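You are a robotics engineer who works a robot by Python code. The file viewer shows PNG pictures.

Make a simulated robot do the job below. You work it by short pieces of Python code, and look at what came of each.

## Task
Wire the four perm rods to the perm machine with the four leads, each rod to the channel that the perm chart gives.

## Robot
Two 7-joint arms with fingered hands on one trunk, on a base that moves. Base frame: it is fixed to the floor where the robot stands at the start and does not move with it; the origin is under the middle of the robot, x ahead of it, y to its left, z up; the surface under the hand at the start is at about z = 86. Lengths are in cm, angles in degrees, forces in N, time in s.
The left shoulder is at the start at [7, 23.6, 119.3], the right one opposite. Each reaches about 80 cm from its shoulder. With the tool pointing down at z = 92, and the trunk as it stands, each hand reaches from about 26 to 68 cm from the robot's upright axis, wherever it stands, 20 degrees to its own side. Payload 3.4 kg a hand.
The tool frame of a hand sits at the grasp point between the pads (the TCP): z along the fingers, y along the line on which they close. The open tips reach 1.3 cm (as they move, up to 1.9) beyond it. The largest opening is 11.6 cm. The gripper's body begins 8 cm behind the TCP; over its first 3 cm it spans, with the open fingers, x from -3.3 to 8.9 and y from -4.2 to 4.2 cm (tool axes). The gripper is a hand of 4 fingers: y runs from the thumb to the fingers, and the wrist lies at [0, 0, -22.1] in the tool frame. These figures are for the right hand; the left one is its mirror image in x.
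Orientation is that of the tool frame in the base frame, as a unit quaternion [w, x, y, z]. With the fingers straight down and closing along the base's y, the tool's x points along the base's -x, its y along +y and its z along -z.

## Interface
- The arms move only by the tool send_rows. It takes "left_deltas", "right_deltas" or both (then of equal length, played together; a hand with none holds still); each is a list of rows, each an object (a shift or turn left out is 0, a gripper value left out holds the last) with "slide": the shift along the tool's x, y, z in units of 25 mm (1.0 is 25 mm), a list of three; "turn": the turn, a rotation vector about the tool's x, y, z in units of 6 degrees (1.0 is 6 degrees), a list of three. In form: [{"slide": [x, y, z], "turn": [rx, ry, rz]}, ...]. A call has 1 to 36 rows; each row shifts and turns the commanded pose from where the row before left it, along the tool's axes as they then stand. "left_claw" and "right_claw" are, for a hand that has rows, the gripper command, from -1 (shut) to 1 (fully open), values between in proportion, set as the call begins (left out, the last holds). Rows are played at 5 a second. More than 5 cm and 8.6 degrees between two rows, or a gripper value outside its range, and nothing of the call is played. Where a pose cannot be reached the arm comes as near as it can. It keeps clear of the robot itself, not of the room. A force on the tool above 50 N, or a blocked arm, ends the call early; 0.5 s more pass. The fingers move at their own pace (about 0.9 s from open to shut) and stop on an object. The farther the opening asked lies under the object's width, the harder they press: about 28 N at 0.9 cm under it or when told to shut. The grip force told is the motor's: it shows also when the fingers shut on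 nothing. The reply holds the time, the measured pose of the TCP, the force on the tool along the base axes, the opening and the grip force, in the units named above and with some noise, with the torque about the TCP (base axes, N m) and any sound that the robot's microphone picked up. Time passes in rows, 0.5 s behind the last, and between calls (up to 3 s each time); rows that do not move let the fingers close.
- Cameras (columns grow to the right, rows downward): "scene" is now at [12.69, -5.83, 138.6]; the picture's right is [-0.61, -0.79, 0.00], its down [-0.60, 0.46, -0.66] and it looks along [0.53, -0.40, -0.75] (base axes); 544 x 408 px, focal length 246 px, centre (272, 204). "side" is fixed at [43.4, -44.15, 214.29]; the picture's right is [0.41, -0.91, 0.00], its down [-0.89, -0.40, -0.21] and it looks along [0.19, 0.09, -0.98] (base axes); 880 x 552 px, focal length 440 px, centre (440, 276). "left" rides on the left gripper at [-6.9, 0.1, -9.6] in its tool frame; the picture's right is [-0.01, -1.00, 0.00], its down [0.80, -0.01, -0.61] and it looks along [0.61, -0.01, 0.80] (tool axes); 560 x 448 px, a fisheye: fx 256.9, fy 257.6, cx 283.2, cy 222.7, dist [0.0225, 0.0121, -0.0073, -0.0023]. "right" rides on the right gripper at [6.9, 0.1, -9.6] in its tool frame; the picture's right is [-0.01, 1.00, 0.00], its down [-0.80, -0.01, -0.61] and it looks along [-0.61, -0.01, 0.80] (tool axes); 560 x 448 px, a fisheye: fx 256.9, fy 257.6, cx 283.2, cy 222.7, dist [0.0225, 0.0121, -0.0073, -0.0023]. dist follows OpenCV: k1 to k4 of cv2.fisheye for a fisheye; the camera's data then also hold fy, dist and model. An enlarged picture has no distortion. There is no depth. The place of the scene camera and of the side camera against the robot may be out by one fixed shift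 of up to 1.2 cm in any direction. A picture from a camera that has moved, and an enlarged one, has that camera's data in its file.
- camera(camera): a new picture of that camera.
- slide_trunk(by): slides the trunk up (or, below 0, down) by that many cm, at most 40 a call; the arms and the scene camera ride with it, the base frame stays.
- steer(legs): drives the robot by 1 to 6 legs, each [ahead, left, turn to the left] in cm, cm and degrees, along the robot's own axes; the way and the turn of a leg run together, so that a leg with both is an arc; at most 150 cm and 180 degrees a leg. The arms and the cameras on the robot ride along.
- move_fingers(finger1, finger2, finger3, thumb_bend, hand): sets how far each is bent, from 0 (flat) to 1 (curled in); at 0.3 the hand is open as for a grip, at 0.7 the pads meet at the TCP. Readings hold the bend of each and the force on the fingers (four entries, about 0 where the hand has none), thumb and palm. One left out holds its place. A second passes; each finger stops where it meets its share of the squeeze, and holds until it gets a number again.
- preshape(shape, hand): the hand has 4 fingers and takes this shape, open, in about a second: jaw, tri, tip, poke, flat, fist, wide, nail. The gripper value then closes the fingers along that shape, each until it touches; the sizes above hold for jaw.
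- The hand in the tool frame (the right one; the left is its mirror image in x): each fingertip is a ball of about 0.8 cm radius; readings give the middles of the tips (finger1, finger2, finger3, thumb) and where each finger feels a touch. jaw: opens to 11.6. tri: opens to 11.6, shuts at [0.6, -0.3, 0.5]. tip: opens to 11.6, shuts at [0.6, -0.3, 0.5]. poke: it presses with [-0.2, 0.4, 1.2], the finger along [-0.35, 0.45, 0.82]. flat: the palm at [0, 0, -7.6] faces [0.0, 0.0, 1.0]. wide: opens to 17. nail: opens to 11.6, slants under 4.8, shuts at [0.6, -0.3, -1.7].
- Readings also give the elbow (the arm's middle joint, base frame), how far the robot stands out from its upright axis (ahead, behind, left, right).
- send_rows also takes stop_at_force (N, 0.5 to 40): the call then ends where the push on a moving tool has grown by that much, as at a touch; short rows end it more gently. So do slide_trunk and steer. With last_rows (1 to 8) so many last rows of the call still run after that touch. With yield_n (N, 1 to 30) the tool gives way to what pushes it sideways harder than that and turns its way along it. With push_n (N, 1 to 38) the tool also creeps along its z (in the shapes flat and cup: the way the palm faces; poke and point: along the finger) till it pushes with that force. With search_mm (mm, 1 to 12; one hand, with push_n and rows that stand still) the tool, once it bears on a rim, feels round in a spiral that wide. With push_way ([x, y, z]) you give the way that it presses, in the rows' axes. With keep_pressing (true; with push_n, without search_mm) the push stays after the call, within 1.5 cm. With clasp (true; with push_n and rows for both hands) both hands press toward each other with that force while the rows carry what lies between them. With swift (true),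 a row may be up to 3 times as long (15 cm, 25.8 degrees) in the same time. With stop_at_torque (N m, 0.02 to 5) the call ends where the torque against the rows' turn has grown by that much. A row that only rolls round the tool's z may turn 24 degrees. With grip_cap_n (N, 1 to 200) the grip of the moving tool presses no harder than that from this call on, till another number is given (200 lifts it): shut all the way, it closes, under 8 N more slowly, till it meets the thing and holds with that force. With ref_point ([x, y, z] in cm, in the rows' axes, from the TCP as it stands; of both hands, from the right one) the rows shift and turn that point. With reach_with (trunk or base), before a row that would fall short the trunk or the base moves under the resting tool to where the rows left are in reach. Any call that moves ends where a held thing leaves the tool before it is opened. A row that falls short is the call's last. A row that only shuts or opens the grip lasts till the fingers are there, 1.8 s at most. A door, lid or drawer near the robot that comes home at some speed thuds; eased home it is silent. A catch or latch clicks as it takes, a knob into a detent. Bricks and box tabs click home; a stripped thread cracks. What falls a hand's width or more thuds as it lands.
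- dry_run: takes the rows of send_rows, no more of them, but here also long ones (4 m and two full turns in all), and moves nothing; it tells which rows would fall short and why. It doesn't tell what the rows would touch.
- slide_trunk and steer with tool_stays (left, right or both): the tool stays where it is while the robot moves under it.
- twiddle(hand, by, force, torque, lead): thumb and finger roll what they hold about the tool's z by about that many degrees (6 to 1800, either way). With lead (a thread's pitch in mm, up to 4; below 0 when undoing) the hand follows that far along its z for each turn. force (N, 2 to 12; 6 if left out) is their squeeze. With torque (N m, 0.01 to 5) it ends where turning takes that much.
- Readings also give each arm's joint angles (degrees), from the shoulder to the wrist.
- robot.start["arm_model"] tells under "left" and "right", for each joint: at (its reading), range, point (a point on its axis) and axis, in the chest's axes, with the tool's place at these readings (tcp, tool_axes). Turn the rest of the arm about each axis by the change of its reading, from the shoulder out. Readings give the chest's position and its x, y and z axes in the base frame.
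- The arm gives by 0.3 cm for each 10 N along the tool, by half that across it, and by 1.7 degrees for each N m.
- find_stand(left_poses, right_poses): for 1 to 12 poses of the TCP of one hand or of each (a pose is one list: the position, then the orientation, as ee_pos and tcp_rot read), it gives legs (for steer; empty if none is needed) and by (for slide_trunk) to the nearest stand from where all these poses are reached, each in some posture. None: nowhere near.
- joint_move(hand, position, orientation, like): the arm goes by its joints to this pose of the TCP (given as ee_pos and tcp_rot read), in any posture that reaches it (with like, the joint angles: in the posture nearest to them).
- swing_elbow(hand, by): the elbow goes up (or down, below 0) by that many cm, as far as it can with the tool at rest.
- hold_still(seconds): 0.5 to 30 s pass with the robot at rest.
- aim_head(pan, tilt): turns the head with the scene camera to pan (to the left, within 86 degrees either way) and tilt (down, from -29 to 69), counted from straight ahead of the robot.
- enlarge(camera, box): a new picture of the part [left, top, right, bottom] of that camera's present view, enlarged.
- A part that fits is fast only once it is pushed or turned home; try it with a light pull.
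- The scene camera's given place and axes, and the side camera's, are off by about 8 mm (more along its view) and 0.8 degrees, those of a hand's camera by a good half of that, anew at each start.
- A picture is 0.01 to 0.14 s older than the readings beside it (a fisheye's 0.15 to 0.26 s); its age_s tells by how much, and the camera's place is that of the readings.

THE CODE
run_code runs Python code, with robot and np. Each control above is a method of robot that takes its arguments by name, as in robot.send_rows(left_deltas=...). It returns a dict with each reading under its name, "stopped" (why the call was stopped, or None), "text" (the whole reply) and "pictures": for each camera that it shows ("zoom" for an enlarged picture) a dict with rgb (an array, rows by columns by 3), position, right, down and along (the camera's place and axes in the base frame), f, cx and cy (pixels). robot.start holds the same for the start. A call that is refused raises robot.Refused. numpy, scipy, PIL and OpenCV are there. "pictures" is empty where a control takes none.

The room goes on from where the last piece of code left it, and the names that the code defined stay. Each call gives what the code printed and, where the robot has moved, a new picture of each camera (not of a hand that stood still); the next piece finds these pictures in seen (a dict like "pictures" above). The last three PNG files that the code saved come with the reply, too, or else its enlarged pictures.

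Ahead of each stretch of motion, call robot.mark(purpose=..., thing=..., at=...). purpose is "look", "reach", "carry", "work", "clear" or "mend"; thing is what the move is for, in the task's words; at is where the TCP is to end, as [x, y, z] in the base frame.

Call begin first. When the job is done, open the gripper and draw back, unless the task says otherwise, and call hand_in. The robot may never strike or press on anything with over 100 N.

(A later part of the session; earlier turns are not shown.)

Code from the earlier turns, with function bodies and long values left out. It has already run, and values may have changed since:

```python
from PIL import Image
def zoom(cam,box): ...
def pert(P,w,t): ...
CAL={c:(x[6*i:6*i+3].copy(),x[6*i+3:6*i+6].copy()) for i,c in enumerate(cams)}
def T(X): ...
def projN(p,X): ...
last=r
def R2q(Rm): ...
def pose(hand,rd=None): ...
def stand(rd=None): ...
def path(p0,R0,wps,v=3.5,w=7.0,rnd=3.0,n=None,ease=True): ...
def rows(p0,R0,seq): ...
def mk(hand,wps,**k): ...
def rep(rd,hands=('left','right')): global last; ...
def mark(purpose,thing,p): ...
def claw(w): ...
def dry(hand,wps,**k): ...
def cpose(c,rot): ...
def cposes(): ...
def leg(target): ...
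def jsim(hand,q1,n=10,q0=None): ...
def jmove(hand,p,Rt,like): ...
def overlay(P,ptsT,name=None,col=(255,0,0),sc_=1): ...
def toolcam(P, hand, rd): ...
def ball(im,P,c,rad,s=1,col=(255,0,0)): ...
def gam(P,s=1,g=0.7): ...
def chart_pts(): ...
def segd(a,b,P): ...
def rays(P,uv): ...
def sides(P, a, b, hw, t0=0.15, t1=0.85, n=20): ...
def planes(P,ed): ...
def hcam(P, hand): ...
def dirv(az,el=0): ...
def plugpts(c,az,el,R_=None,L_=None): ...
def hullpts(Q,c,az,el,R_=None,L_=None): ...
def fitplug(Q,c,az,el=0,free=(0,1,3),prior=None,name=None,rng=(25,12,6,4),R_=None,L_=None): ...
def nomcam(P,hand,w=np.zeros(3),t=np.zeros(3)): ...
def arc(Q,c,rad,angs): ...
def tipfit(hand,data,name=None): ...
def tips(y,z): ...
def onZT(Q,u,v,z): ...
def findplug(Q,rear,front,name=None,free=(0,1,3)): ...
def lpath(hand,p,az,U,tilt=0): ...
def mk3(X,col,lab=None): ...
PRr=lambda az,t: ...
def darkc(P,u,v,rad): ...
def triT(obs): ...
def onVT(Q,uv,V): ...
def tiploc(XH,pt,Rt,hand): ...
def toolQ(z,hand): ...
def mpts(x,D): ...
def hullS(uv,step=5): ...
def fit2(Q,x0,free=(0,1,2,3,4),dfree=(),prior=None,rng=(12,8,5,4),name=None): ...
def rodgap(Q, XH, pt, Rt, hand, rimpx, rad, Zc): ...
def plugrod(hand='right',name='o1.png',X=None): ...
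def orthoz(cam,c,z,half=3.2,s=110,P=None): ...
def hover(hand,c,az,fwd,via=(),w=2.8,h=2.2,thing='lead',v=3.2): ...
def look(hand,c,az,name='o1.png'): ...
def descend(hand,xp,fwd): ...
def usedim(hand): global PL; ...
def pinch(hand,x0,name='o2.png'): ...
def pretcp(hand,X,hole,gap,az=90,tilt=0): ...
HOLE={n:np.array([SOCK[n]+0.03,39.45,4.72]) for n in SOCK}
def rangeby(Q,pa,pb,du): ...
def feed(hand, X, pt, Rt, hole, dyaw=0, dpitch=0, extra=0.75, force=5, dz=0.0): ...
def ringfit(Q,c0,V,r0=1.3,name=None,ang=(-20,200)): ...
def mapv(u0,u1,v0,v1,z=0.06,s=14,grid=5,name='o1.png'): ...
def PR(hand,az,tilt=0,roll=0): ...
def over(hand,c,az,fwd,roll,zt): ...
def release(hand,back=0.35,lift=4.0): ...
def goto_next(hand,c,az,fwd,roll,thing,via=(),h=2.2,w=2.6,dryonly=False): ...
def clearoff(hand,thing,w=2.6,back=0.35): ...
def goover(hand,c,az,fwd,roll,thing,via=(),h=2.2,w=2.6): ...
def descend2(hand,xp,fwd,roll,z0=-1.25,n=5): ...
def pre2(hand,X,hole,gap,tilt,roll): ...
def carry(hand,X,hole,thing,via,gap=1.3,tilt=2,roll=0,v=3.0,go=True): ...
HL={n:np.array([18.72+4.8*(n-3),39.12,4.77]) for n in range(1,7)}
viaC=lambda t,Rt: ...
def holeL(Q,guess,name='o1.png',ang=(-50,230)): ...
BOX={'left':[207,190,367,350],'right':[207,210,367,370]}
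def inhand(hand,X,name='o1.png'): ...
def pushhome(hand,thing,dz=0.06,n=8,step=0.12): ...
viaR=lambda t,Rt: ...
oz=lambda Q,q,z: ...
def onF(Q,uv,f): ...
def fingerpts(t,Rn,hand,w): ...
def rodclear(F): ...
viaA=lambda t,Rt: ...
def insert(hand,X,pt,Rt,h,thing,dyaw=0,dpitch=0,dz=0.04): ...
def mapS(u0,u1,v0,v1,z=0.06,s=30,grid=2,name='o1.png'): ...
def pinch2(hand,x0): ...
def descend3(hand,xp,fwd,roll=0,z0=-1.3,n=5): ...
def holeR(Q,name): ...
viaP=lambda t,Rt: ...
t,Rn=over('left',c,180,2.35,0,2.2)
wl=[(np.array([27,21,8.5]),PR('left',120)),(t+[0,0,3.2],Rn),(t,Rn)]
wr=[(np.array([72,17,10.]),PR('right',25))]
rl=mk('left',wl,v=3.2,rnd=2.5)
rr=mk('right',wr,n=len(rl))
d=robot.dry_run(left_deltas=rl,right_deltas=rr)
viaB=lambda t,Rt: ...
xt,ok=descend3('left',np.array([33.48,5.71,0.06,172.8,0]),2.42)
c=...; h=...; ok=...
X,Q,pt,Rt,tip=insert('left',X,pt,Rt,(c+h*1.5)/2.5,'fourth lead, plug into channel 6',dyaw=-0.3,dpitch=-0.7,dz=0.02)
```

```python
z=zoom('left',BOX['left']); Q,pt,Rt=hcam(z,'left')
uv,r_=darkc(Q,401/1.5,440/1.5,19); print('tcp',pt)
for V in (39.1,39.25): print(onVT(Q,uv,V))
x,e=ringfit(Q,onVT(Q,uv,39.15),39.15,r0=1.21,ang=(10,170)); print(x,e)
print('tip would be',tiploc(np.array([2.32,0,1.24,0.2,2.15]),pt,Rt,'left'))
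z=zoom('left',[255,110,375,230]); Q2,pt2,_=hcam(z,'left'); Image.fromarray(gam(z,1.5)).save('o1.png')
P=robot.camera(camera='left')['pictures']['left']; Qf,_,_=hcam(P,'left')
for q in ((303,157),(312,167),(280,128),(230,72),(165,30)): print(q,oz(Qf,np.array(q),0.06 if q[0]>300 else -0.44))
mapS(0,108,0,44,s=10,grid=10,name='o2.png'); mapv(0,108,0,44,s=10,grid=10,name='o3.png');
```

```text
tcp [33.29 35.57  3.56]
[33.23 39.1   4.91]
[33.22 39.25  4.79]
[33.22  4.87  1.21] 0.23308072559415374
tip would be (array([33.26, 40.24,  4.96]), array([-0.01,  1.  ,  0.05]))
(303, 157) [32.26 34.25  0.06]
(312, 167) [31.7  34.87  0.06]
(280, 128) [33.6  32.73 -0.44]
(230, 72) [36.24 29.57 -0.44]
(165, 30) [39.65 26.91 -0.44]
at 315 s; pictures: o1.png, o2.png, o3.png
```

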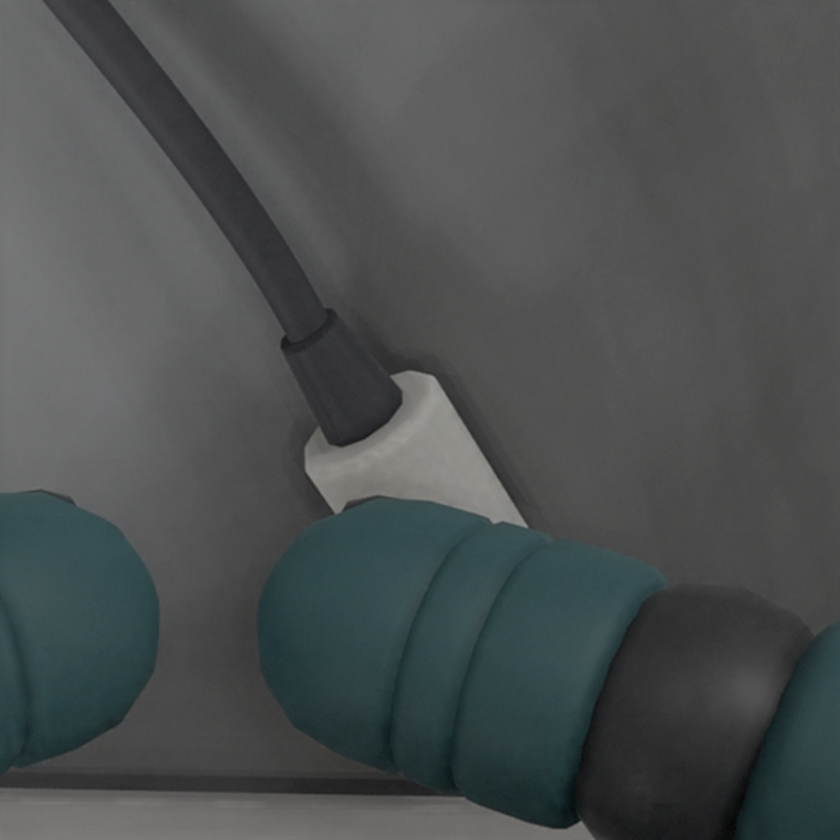

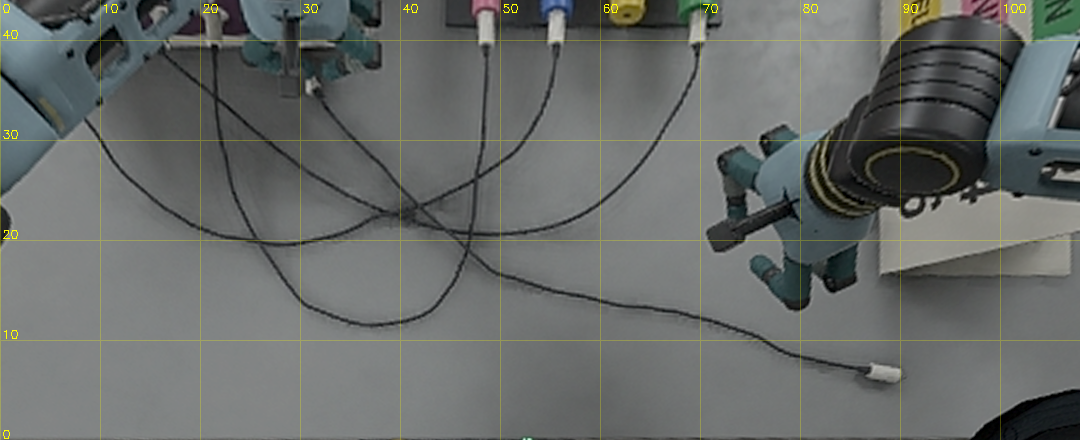

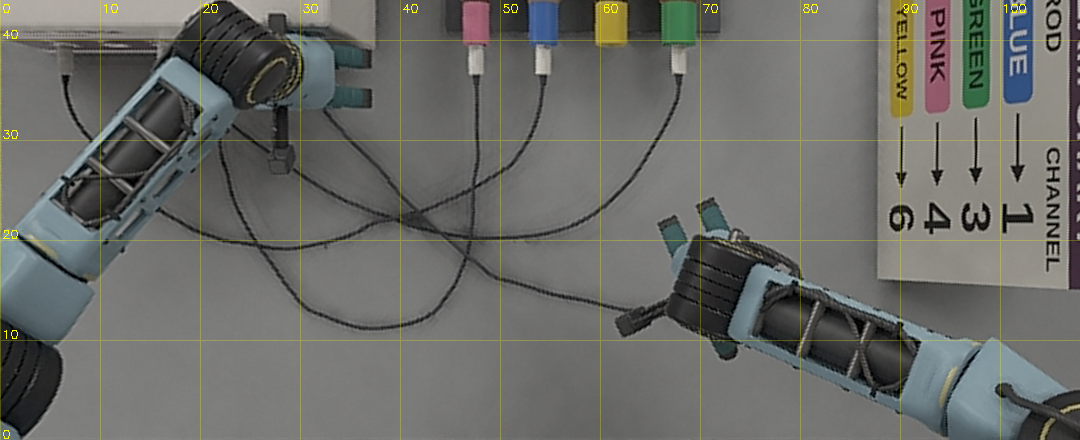

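```python
c=np.array([87.9,6.7])
t,Rn=over('right',c,-8,2.3,0,0)
print(dry('right',[(t+[0,0,3],Rn),(t+[0,0,-1.5],Rn),(t+[7.5,-0.8,0.5],Rn),(t+[2,3,6],PR('right',10)),(np.array([61.7,33,3.3]),PR('right',90))])['text'][:200])
xp=goover('right',c,-8,2.3,0,'fourth lead, rod plug',w=2.6)
z=zoom('right',[215,165,355,305]); Q,pt,Rt=hcam(z,'right')
x,_,e,n=fit2(Q,xp,free=(0,1,2,3),rng=(16,8,5)); print(x,e,n,pt)
```

```text
every row is in reach
right fingertips at the last pose, as now bent (base frame): [[56.5, -36.7, 91.7], [60.1, -38.1, 91.8], [58.6, -41.9, 91.8], [55.0, -40.7, 91.8]]
every row is in reach
right fingertips at the last pose, as now bent (base frame): [[56.5, -36.7, 91.7], [60.1, -38.1, 91.8], [58.6, -41.9, 91.8], [55.0, -40.7, 91.8]]
t 317.6 stopped: None
  right p [85.72  6.93  2.24] z [ 0. -0. -1.] x [-0.99  0.14 -0.  ] F [-0.07  0.72 -0.8 ] w 2.55 g 0.0 
     q [  59   92 -127  118   41  -34   65] elb [97. -3. 51.] ff [0.1, 0.0, 0.1, 0.0, 0.1, 0.0]
  > left_mean force: [-0.23, 0.06, 0.21]
  > right_mean force: [-0.13, 0.11, -0.81]
  > right joints allow a turn about the tool's z of: [110.0, -230.0]
plug [ 88.14   6.72   0.06 -10.09   0.  ] 0.51 [77, 52] tcp(pic) [85.64  6.92  2.16]
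[ 88.28   6.7   -0.13 -10.14   0.  ] 0.4840865689950187 [92, 57] [85.64  6.92  2.16]
at 318 s; pictures: scene, right, side, o1.png
```

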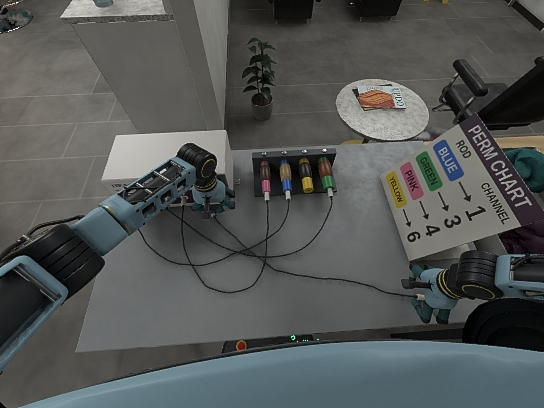

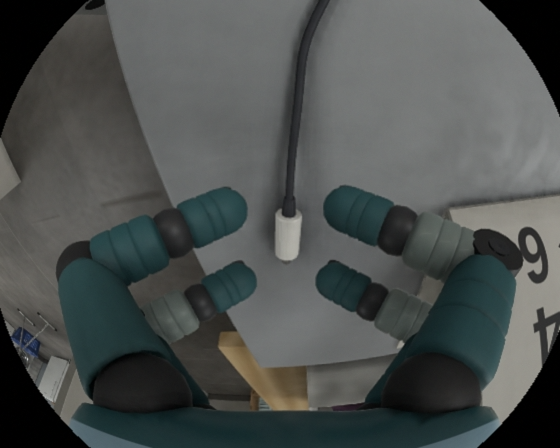

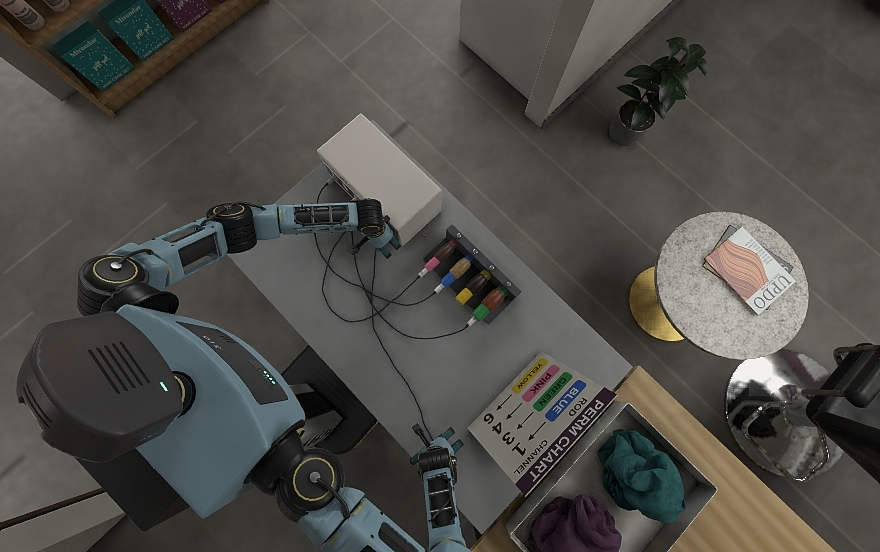

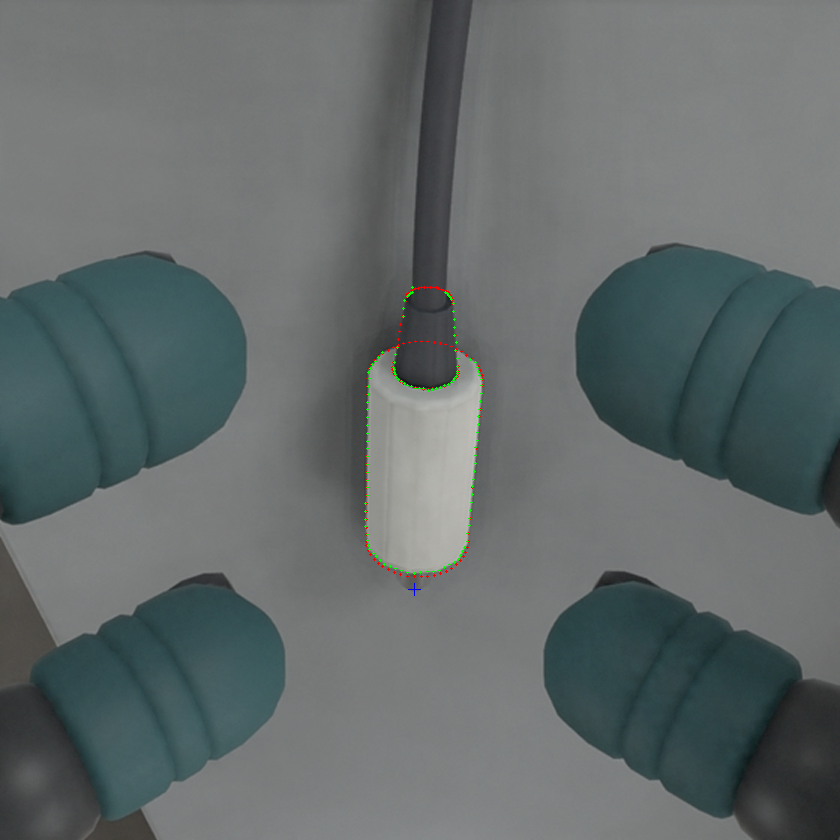

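```python
def pinchL(hand,x0):
    rd=rep(robot.send_rows(**{hand+'_deltas':[{}]*4,hand+'_claw':claw(0.55),'grip_cap_n':7.5,'push_n':2.5}),hands=(hand,))
    if min(rd[hand+'_finger forces'][1:3])<3.4:
        rd=rep(robot.send_rows(**{hand+'_deltas':[{}]*2}),hands=(hand,))
    z=zoom(hand,BOX[hand]); X,_,e,n=fit2(toolQ(z,hand),x0,prior={0:.5,2:.15,4:8},rng=(16,10,6,4),name='o1.png'); print('in hand',X,round(e,2),n)
    return X,(abs(X[0]-x0[0])<0.35 and abs(X[1])<0.3 and 1.35<X[2]<1.8 and abs(X[3])<8 and min(rd[hand+'_finger forces'][1:3])>3)
xt,ok=descend3('right',np.array([88.25,6.7,0.06,-10.1,0]),2.25); print(ok)
if ok:
    X,ok=pinchL('right',xt); print(ok)
    if ok:
        p,Rm=pose('right'); t=p+dirv(-9)*7.5+[0,0,1.6]
        mark('mend','fourth lead, draw its fallen plug clear of the machine',t)
        seq=[(p+[0,0,0.5],Rm)]+path(p+[0,0,0.5],Rm,[(p+dirv(-9)*1.0+[0,0,1.4],Rm),(t,Rm)],v=1.6,rnd=0.8)
        rep(robot.send_rows(right_deltas=rows(p,Rm,seq)),hands=('right',))
        X,Q,pt,Rt,tip=inhand('right',X,'o1.png')
        mapS(20,60,16,44,s=20,grid=2,name='o2.png')
        P=robot.camera(camera='left')['pictures']['left']; Image.fromarray(gam(P,1.5)).save('o3.png')
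```

```text
t 318.9 stopped: None
  > right joints allow a turn about the tool's z of: [100.0, -250.0]
t 320.6 stopped: None
  right p [85.77  7.27 -1.5 ] z [ 0.  0. -1.] x [-0.98  0.18 -0.  ] F [1.49 0.58 4.9 ] w 2.6 g 0.1 
     q [  55   83 -128  109   37  -28   75] elb [96.  0. 48.] ff [0.9, 0.5, 1.1, 0.1, 2.4, 0.0]
  > left_mean force: [0.16, -0.12, 0.01]
  > right_mean force: [-0.07, -0.39, 1.84]
  > right_touch: [[1.92, 1.85, -0.93], [-1.77, 1.95, -0.93], [-1.81, -1.95, -0.91], [1.63, -1.89, -0.9]]
  > right joints allow a turn about the tool's z of: [100.0, -250.0]
at table [ 2.53 -0.11  1.5   0.2   0.  ] 0.48 [87, 44]
True
t 321.7 stopped: stopped in row 3 (right hand): the held thing left the tool; the commanded pose is now the measured one
  right p [85.79  7.24 -1.49] z [ 0.  0. -1.] x [-0.98  0.18 -0.  ] F [-0.22  0.02  0.2 ] w 1.32 g 7.4 
     q [  55   83 -128  109   37  -28   75] elb [96.  0. 48.] ff [0.1, 2.8, 2.9, 0.1, 0.0, 0.1]
  > left_mean force: [0.78, -0.45, -0.05]
  > right_mean force: [-0.05, 0.05, -0.24]
  > right_touch: [-, [-1.99, 0.71, -1.68], [-1.84, -0.55, -1.74], -]
  > right joints allow a turn about the tool's z of: [100.0, -250.0]
  > stopped in row 3 (right hand): the held thing left the tool; the commanded pose is now the measured one
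t 322.3 stopped: None
  right p [85.8   7.25 -1.46] z [ 0.  0. -1.] x [-0.98  0.18 -0.  ] F [-0.88 -0.77  2.4 ] w 1.15 g 7.5 
     q [  55   83 -128  109   37  -29   75] elb [97. -0. 49.] ff [0.0, 4.5, 4.7, 0.0, 0.1, 0.1]
  > left_mean force: [-0.01, -0.13, -0.04]
  > right_mean force: [0.0, 0.03, 2.06]
  > right_touch: [-, [-1.84, 0.74, -1.66], [-1.91, -0.6, -1.78], -]
  > right joints allow a turn about the tool's z of: [100.0, -250.0]
in hand [ 2.44  0.03  1.46 -0.02 -0.12] 0.45 [50, 36]
True
t 324.4 stopped: None
  right p [93.24  6.17  0.04] z [ 0.  0. -1.] x [-0.98  0.18 -0.  ] F [-0.1  -0.57 -0.1 ] w 1.12 g 7.9 
     q [  55   92 -126  103   58  -22   47] elb [97. -4. 51.] ff [0.0, 3.5, 3.6, 0.1, 0.2, 0.0]
  > right_touch: [-, [-1.95, 0.68, -1.71], [-1.92, -0.59, -1.73], -]
  > right joints allow a turn about the tool's z of: [130.0, -220.0]
in hand [ 2.41  0.02  1.39 -0.22 -0.06] 0.26 [32, 58] tcp [93.09  6.23 -0.12] tip [97.82  5.38  1.27] [ 0.98 -0.18 -0.  ]
at 324 s; pictures: scene, right, side, o1.png, o2.png, o3.png
```

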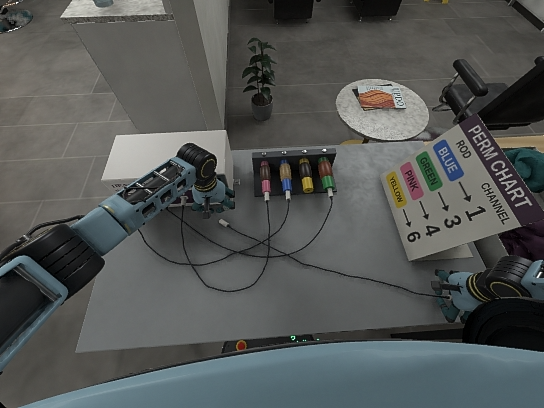

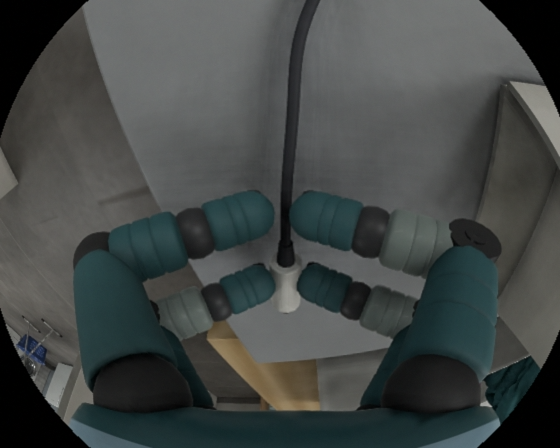

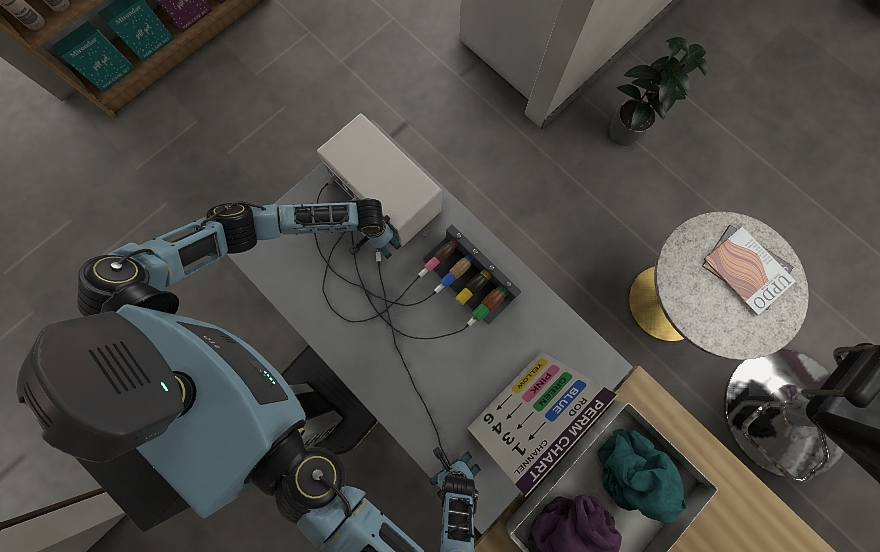

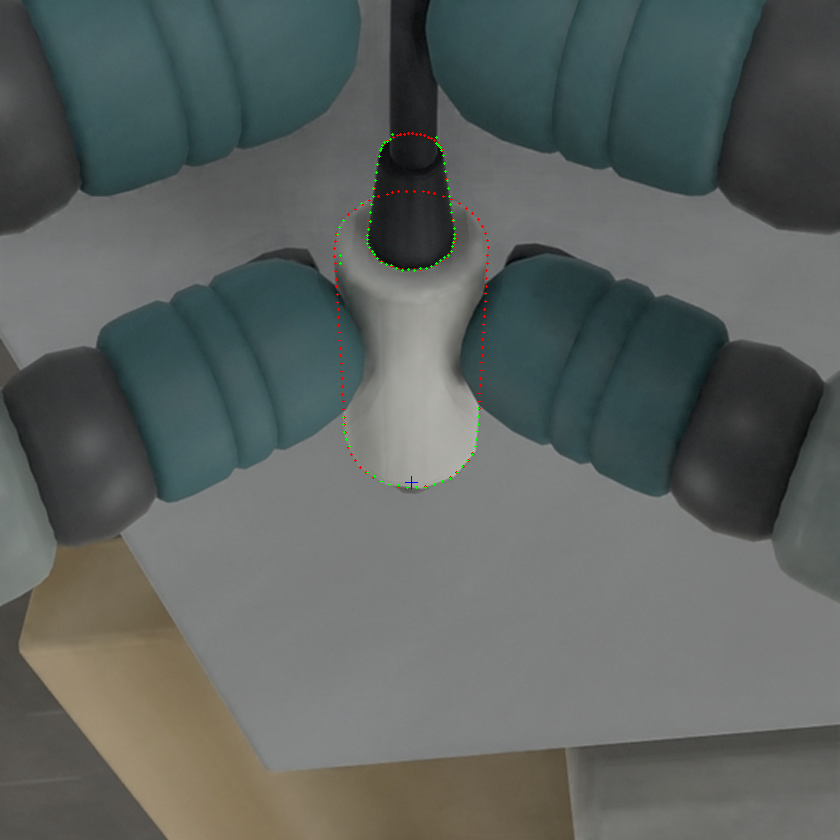

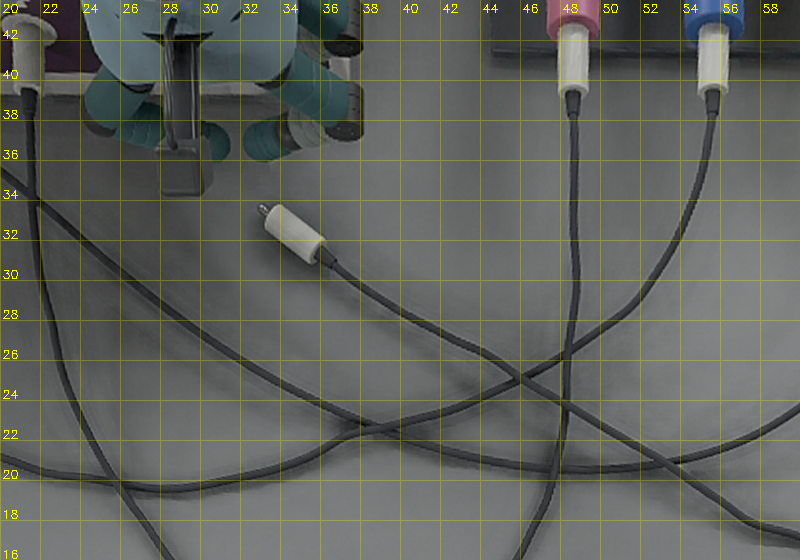

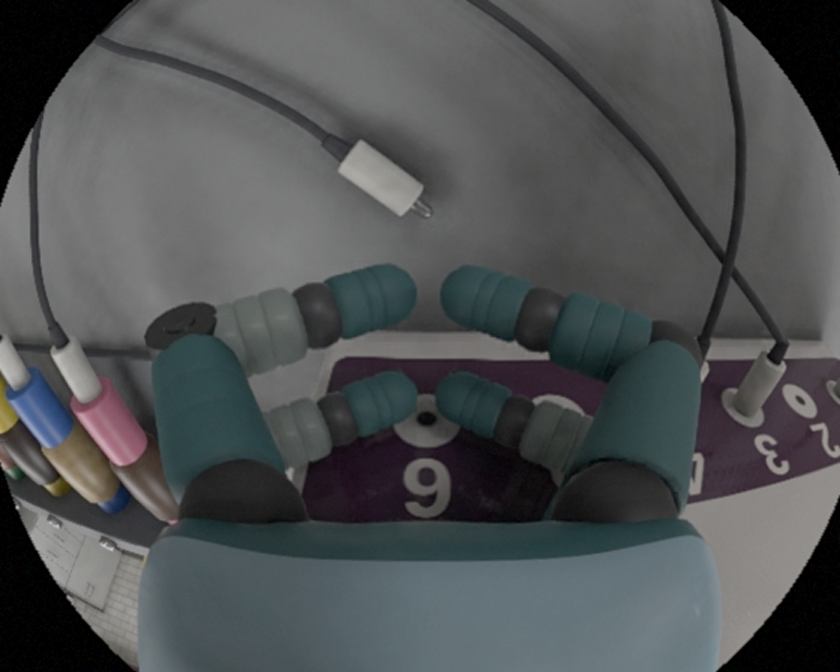

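```python
p,Rm=pose('right'); t=np.array([p[0]-0.5,p[1]+0.1,-1.35])
mark('mend','fourth lead, seat the rod plug in the pinch',t)
rep(robot.send_rows(right_deltas=rows(p,Rm,[(p*0.5+t*0.5,Rm),(t,Rm)])),hands=())
rd=rep(robot.send_rows(right_deltas=[{}]*5,push_n=6),hands=('right',))
X,Q,pt,Rt,tip=inhand('right',np.array([2.41,0,1.5,0,0]),'o1.png')
viaY=lambda t,Rt:[(np.array([86,8.5,7.0]),PR('right',0)),(np.array([75,17,7.5]),PR('right',40)),(t+[1.5,-7,2.2],PR('right',82))]
carry('right',X,HOLE['yellow'],'x',viaY,tilt=0,go=False)
```

```text
t 325.3 stopped: None
  > right_touch: [-, [-1.86, 0.61, -1.68], [-1.91, -0.64, -1.72], -]
  > right joints allow a turn about the tool's z of: [120.0, -220.0]
t 326.4 stopped: None
  right p [92.76  6.24 -1.67] z [ 0.  0. -1.] x [-0.98  0.18 -0.  ] F [0.81 1.5  4.8 ] w 1.14 g 7.7 
     q [  53   88 -127  101   53  -20   54] elb [97. -2. 50.] ff [0.0, 7.0, 5.3, 0.0, 0.0, 0.1]
  > left_mean force: [-0.09, -0.33, 0.13]
  > right_mean force: [0.64, -0.59, 2.99]
  > right_touch: [-, [-1.88, 0.61, -1.67], [-1.86, -0.53, -1.79], -]
  > right joints allow a turn about the tool's z of: [120.0, -230.0]
in hand [ 2.46  0.03  1.5   0.03 -0.06] 0.27 [49, 35] tcp [92.6   6.17 -1.52] tip [97.37  5.33 -0.  ] [ 0.98 -0.18  0.  ]
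24 every row is in reach
right fingertips at the last pose, as  [61.71 33.1   3.28]
at 327 s; pictures: scene, right, side, o1.png
```

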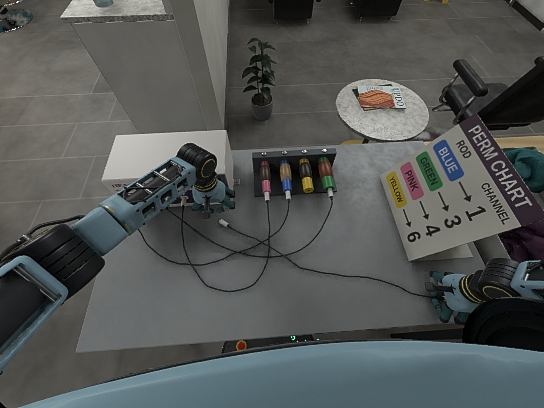

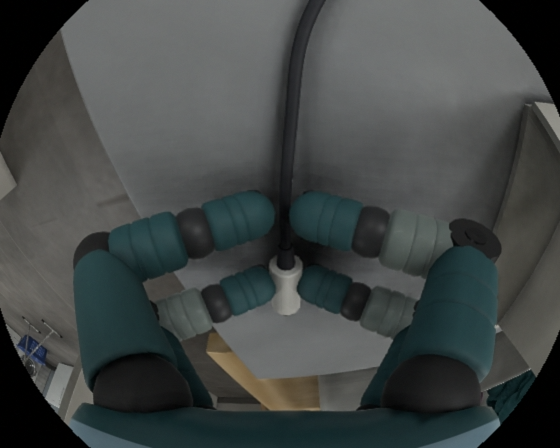

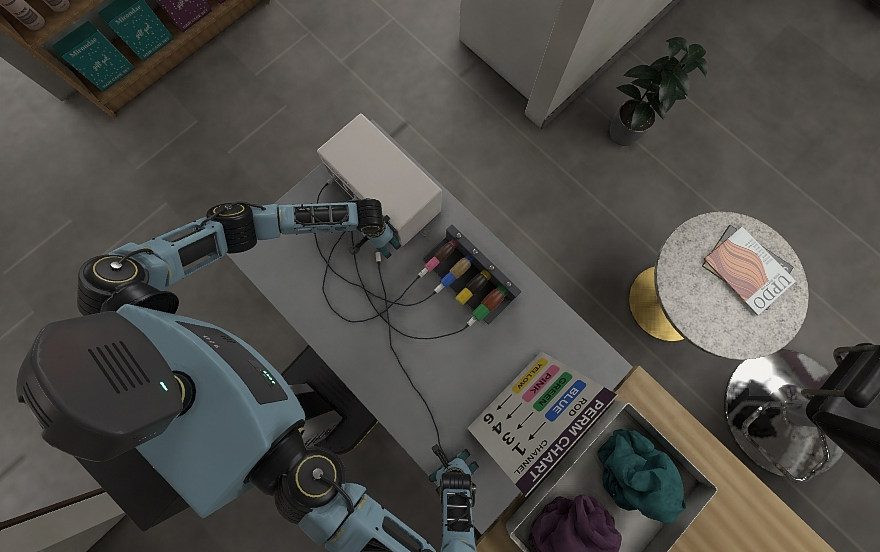

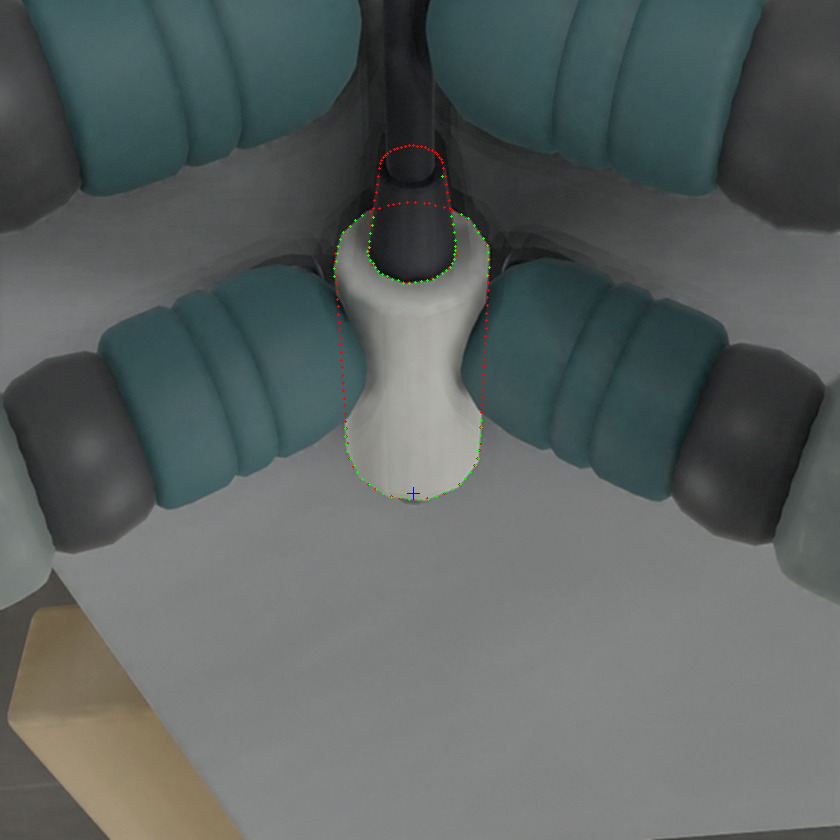

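```python
print(last['right_fingertips'],last['right_bend'])
Qt=toolQ(zoom('right',BOX['right']),'right')
for uv in ((285,350),(545,347)): print(onF(Qt,np.array(uv)/1.5,1.9))
```

```text
[[1.94, 0.88, -2.08], [-1.92, 1.21, -1.88], [-1.87, -1.23, -2.01], [1.85, -1.08, -1.99]] [0.75, 0.73, 0.73, 0.48]
[ 1.9  -1.15  1.88]
[1.9  1.26 1.87]
at 329 s; pictures: 543_zoom.png
```

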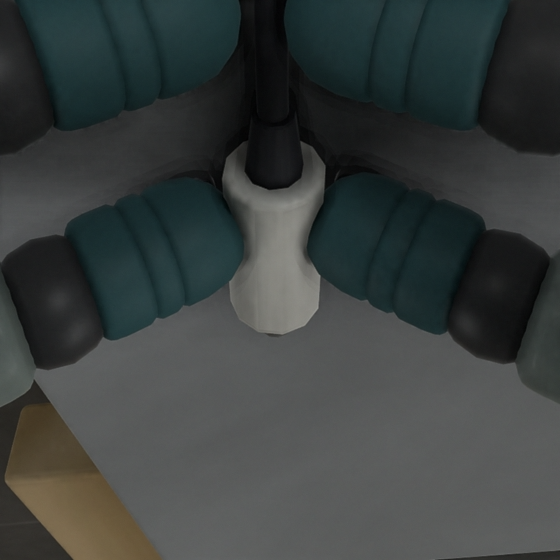

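```python
rd=rep(robot.send_rows(right_deltas=[{}]*4,push_n=10),hands=('right',)); print(rd['right_fingertips'])
X,Q,pt,Rt,tip=inhand('right',X,'o1.png')
if X[2]>1.45 and abs(X[4])<4:
    Xc=X.copy(); Xc[2]=X[2]-0.15-0.3; Xc[4]=1.0   # 0.3: the arm's give under the push
    rd=carry('right',Xc,HOLE['yellow'],'fourth lead, plug to the yellow rod',viaY,tilt=0,v=3.3)
    print(rd['right_fingertips'])
    X,Q,pt,Rt,tip=inhand('right',X-[0,0,0.15,0,0],'o2.png')
    if rd['stopped'] is None: h=holeR(Q,'yellow')
```

```text
t 332.4 stopped: None
  right p [92.7   6.2  -1.67] z [ 0.01  0.   -1.  ] x [-0.98  0.18 -0.01] F [ 0.7  -0.16 10.2 ] w 1.21 g 7.7 
     q [  53   88 -127  100   53  -20   55] elb [97. -2. 50.] ff [0.1, 8.1, 7.8, 0.0, 0.0, 0.1]
  > left_mean force: [-0.06, -0.06, 0.11]
  > right_mean force: [0.37, -1.24, 7.61]
  > right_touch: [-, [-1.92, 0.72, -1.79], [-1.96, -0.74, -1.89], -]
  > right joints allow a turn about the tool's z of: [120.0, -230.0]
[[1.94, 0.88, -2.08], [-1.9, 1.2, -1.93], [-1.94, -1.2, -2.06], [1.85, -1.08, -1.99]]
in hand [ 2.47  0.02  1.65  0.06 -0.16] 0.39 [47, 35] tcp [92.69  6.26 -1.77] tip [97.48  5.41 -0.1 ] [ 0.98 -0.18  0.  ]
23 every row is in reach
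right fingertips at the last pose, as  [61.7  33.08  3.54]
t 338.2 stopped: None
  right p [61.67 33.03  3.53] z [-0.  0. -1.] x [ 0. -1. -0.] F [ 0.17 -0.15 -0.8 ] w 0.58 g 0.0 
     q [  64   36 -104   82   71  -59  -32] elb [82. 17. 42.] ff [0.1, 0.0, 0.0, 0.0, 0.0, 0.0]
  > left_mean force: [-0.07, 0.41, -0.02]
  > right_mean force: [0.21, -0.3, -0.24]
  > right joints allow a turn about the tool's z of: [210.0, -140.0]
[[1.85, 1.06, -1.78], [-1.93, 1.02, -1.74], [-1.97, -1.06, -1.75], [1.91, -1.12, -1.8]]
in hand [ 2.69  0.05  1.45  2.76 12.38] 1.13 [10, 16] tcp [61.88 32.91  3.42] tip [61.72 37.94  5.39] [-0.05  0.98  0.22]
hole [427.37 552.15] [418.03 546.67] 18.3 [61.79 39.25  4.71]
at 338 s; pictures: scene, right, side, o1.png, o2.png
```

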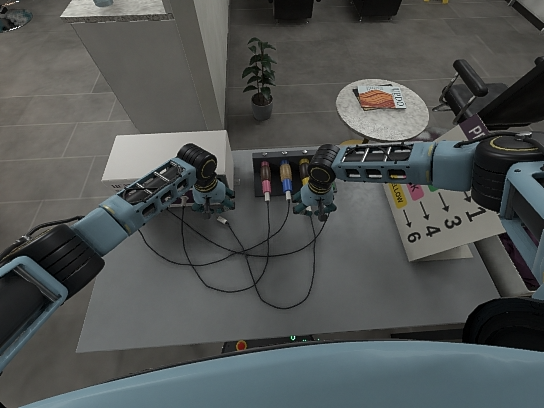

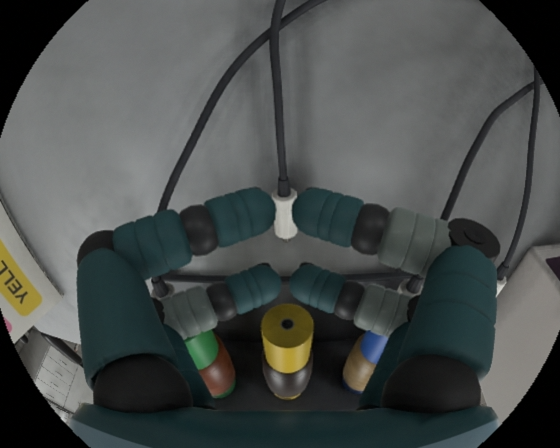

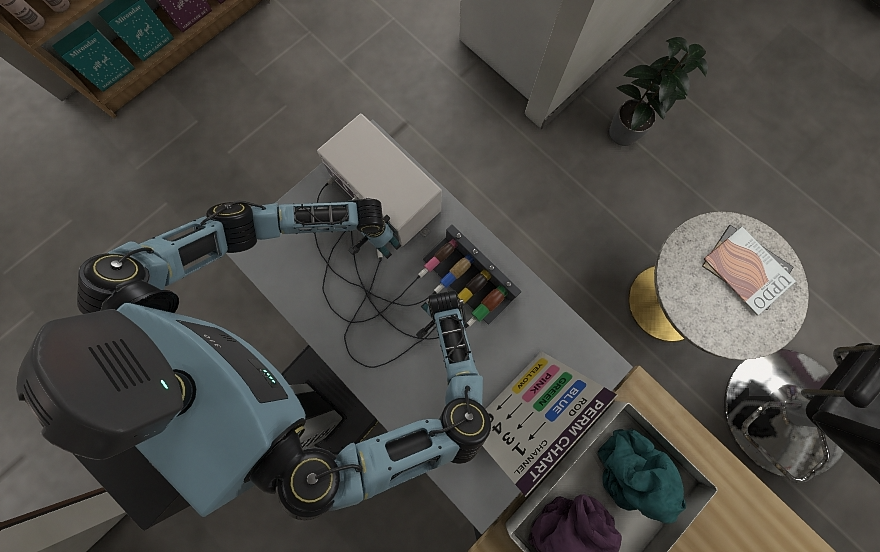

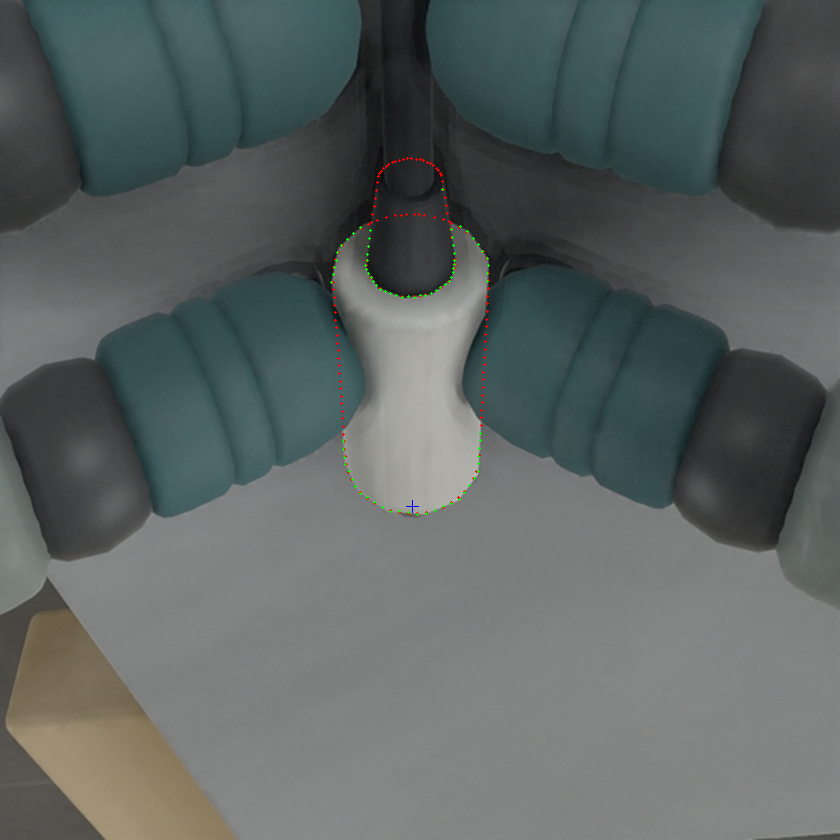

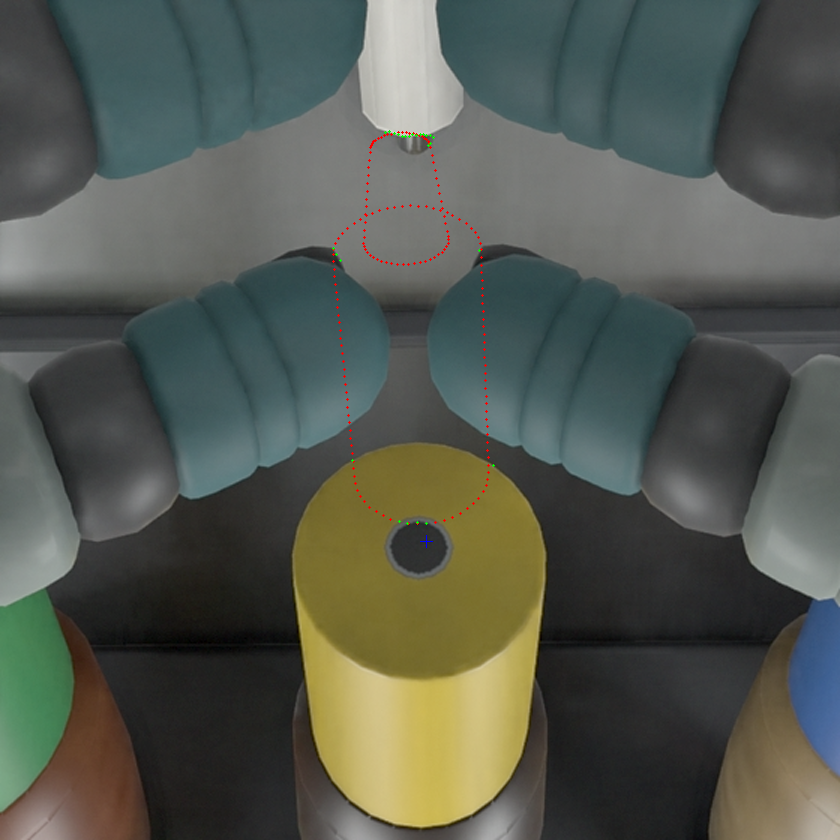

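```python
usedim('right'); z=zoom('right',[225,150,345,270]); Q,pt,Rt=hcam(z,'right')
g0=oz(Q,np.array([280,300]),0.06); print(g0)
for dv in (-0.5,0,0.5):
    x,_,e,n=fit2(Q,[g0[0],g0[1]+dv,0.06,92,0],free=(0,1,3),rng=(25,12,6,4),name='o1.png'); print(x,e,n)
P=robot.camera(camera='right')['pictures']['right']; Qf,_,_=hcam(P,'right'); Image.fromarray(gam(P,1.5)).save('o2.png')
mapS(44,78,14,44,s=26,grid=2,name='o3.png',z=-0.44);
```

```text
[61.85 34.81  0.06]
[61.8  34.75  0.06 91.49  0.  ] 0.7493132542328809 [33, 24]
[61.8  34.99  0.06 92.29  0.  ] 0.463113435276542 [30, 56]
[61.8  34.99  0.06 92.29  0.  ] 0.42543464914786205 [31, 56]
at 339 s; pictures: o1.png, o2.png, o3.png
```

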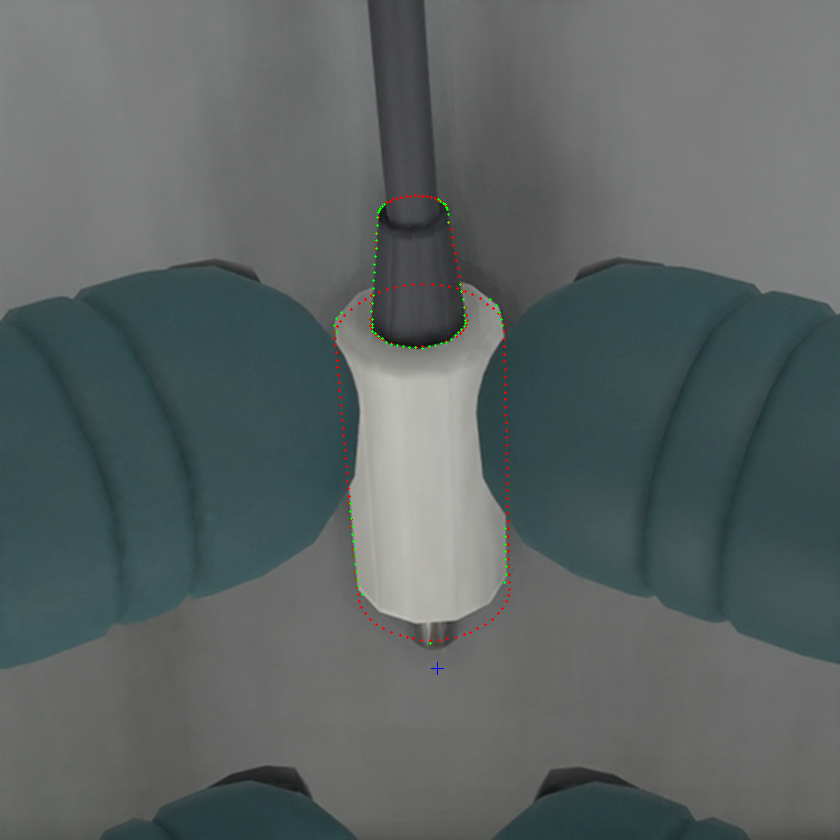

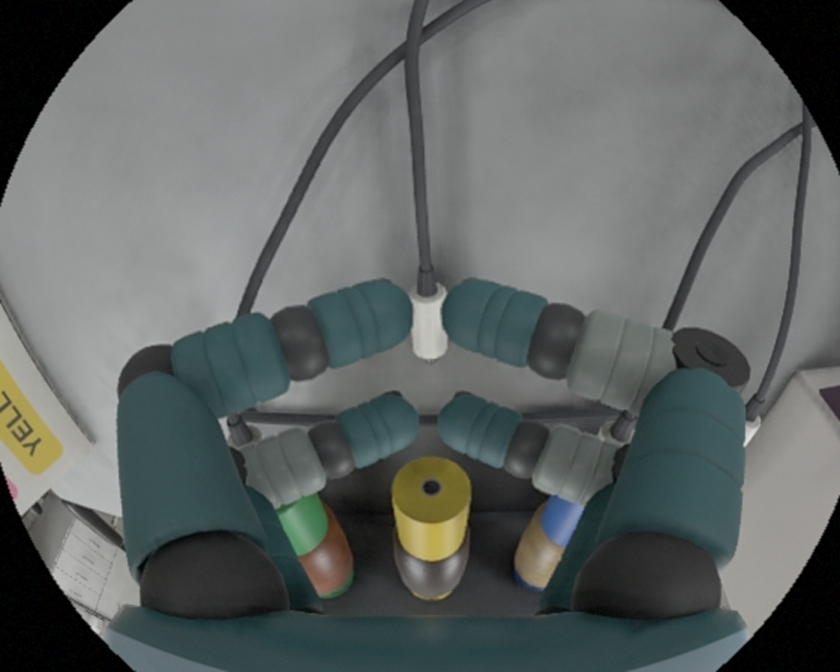

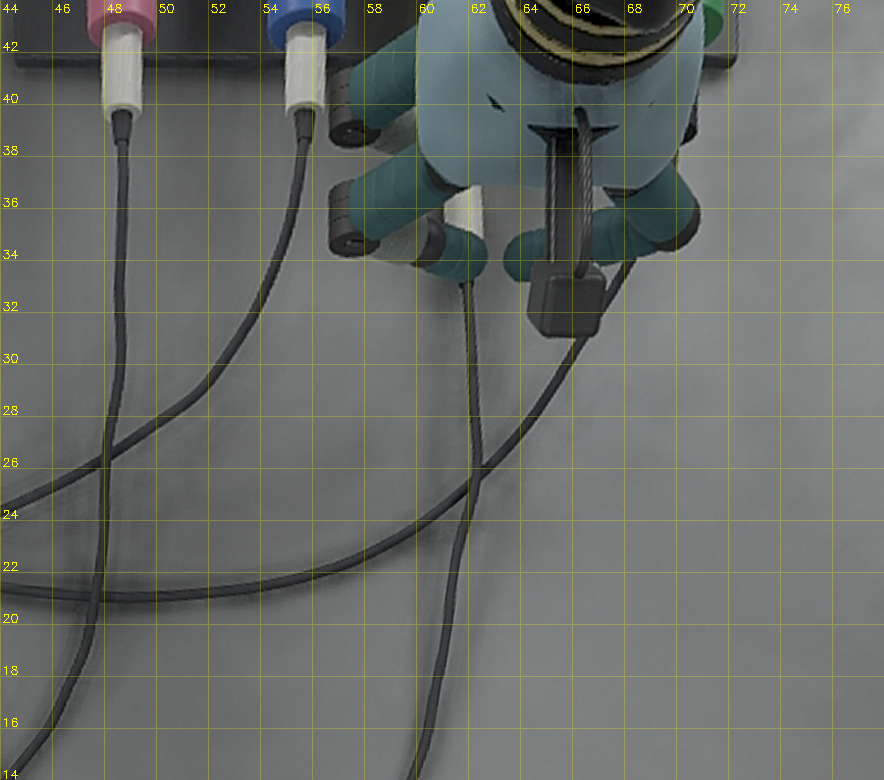

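```python
for fr in ((0,1,2,3,4),(0,1,3,4),(0,1,2,3)):
    x2,_,e,n=fit2(Q,[61.8,34.9,0.06,92,-4 if 4 in fr else 0],free=fr,rng=(18,10,6,4),name='o1.png' if len(fr)==5 else None); print(fr,x2,round(e,2),n)
# scene camera in the table frame, shifted to the right hand's frame
Ps=pert(robot.camera(camera='scene')['pictures']['scene'],*CAL['scene']); cs=T(Ps['position']); print(cs)
def scenepts(px): return np.array([[44+u/26,44-v/26,-0.44] for u,v in px])
def tri_curve(px_scene,px_hand,shift):
    S=scenepts(px_scene)+shift; c0=cs+shift; H=np.array(px_hand,float)/1.5
    tt=np.linspace(0,len(H)-1,300); Hd=np.c_[np.interp(tt,np.arange(len(H)),H[:,0]),np.interp(tt,np.arange(len(H)),H[:,1])]
    for s in S:
        zs=np.linspace(-0.5,5.5,121); Pts=c0+(s-c0)*((zs-c0[2])/(s[2]-c0[2]))[:,None]; uv=projN(Qf,Pts)
        dd=np.linalg.norm(uv[:,None]-Hd[None],axis=2).min(1); i=dd.argmin(); print(np.round(Pts[i],2),round(dd[i],1))
# tie the frames at the blue sleeve's end
s=scenepts([(302,145)])[0]; q=cs+(s-cs)*((4.78-cs[2])/(s[2]-cs[2])); shift=np.array([55.2,35.3,4.78])-q; print('shift',shift)
print('green'); tri_curve([(632,262),(610,297),(580,343),(548,395),(515,440),(478,474)],[(236,425),(238,370),(246,310),(272,250),(300,190),(330,130),(365,85),(410,45),(480,0)],shift)
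print('blue'); tri_curve([(298,190),(284,255),(255,318),(208,385),(160,412)],[(622,420),(648,370),(675,315),(705,240),(742,172),(805,125)],shift)
print('own'); tri_curve([(468,290),(472,380),(477,460)],[(427,270),(420,180),(413,80),(413,45),(422,0)],shift)
```

```text
(0, 1, 2, 3, 4) [61.81 34.95 -0.06 92.   -4.93] 0.28 [53, 55]
(0, 1, 3, 4) [61.81 34.86  0.06 91.99 -5.84] 0.49 [53, 56]
(0, 1, 2, 3) [61.81 35.15 -0.35 92.02  0.  ] 0.45 [56, 38]
[47.41 -0.93 69.71]
shift [ 0.19 -0.19 -0.  ]
green
[67.7  32.39  2.25] 0.3
[67.02 31.31  1.8 ] 0.5
[65.95 29.69  1.6 ] 0.4
[64.87 27.94  1.15] 0.2
[63.75 26.45  0.65] 0.3
[62.36 25.18  0.6 ] 0.1
blue
[55.08 33.82  4.55] 0.2
[54.62 31.67  4.2 ] 0.4
[53.66 29.83  3.3 ] 0.3
[52.02 27.84  2.25] 0.4
[50.29 27.36  1.  ] 0.1
own
[61.87 31.91  1.1 ] 0.1
[62.07 28.61  0.9 ] 0.1
[62.17 25.44  1.3 ] 0.0
at 339 s; pictures: o1.png
```

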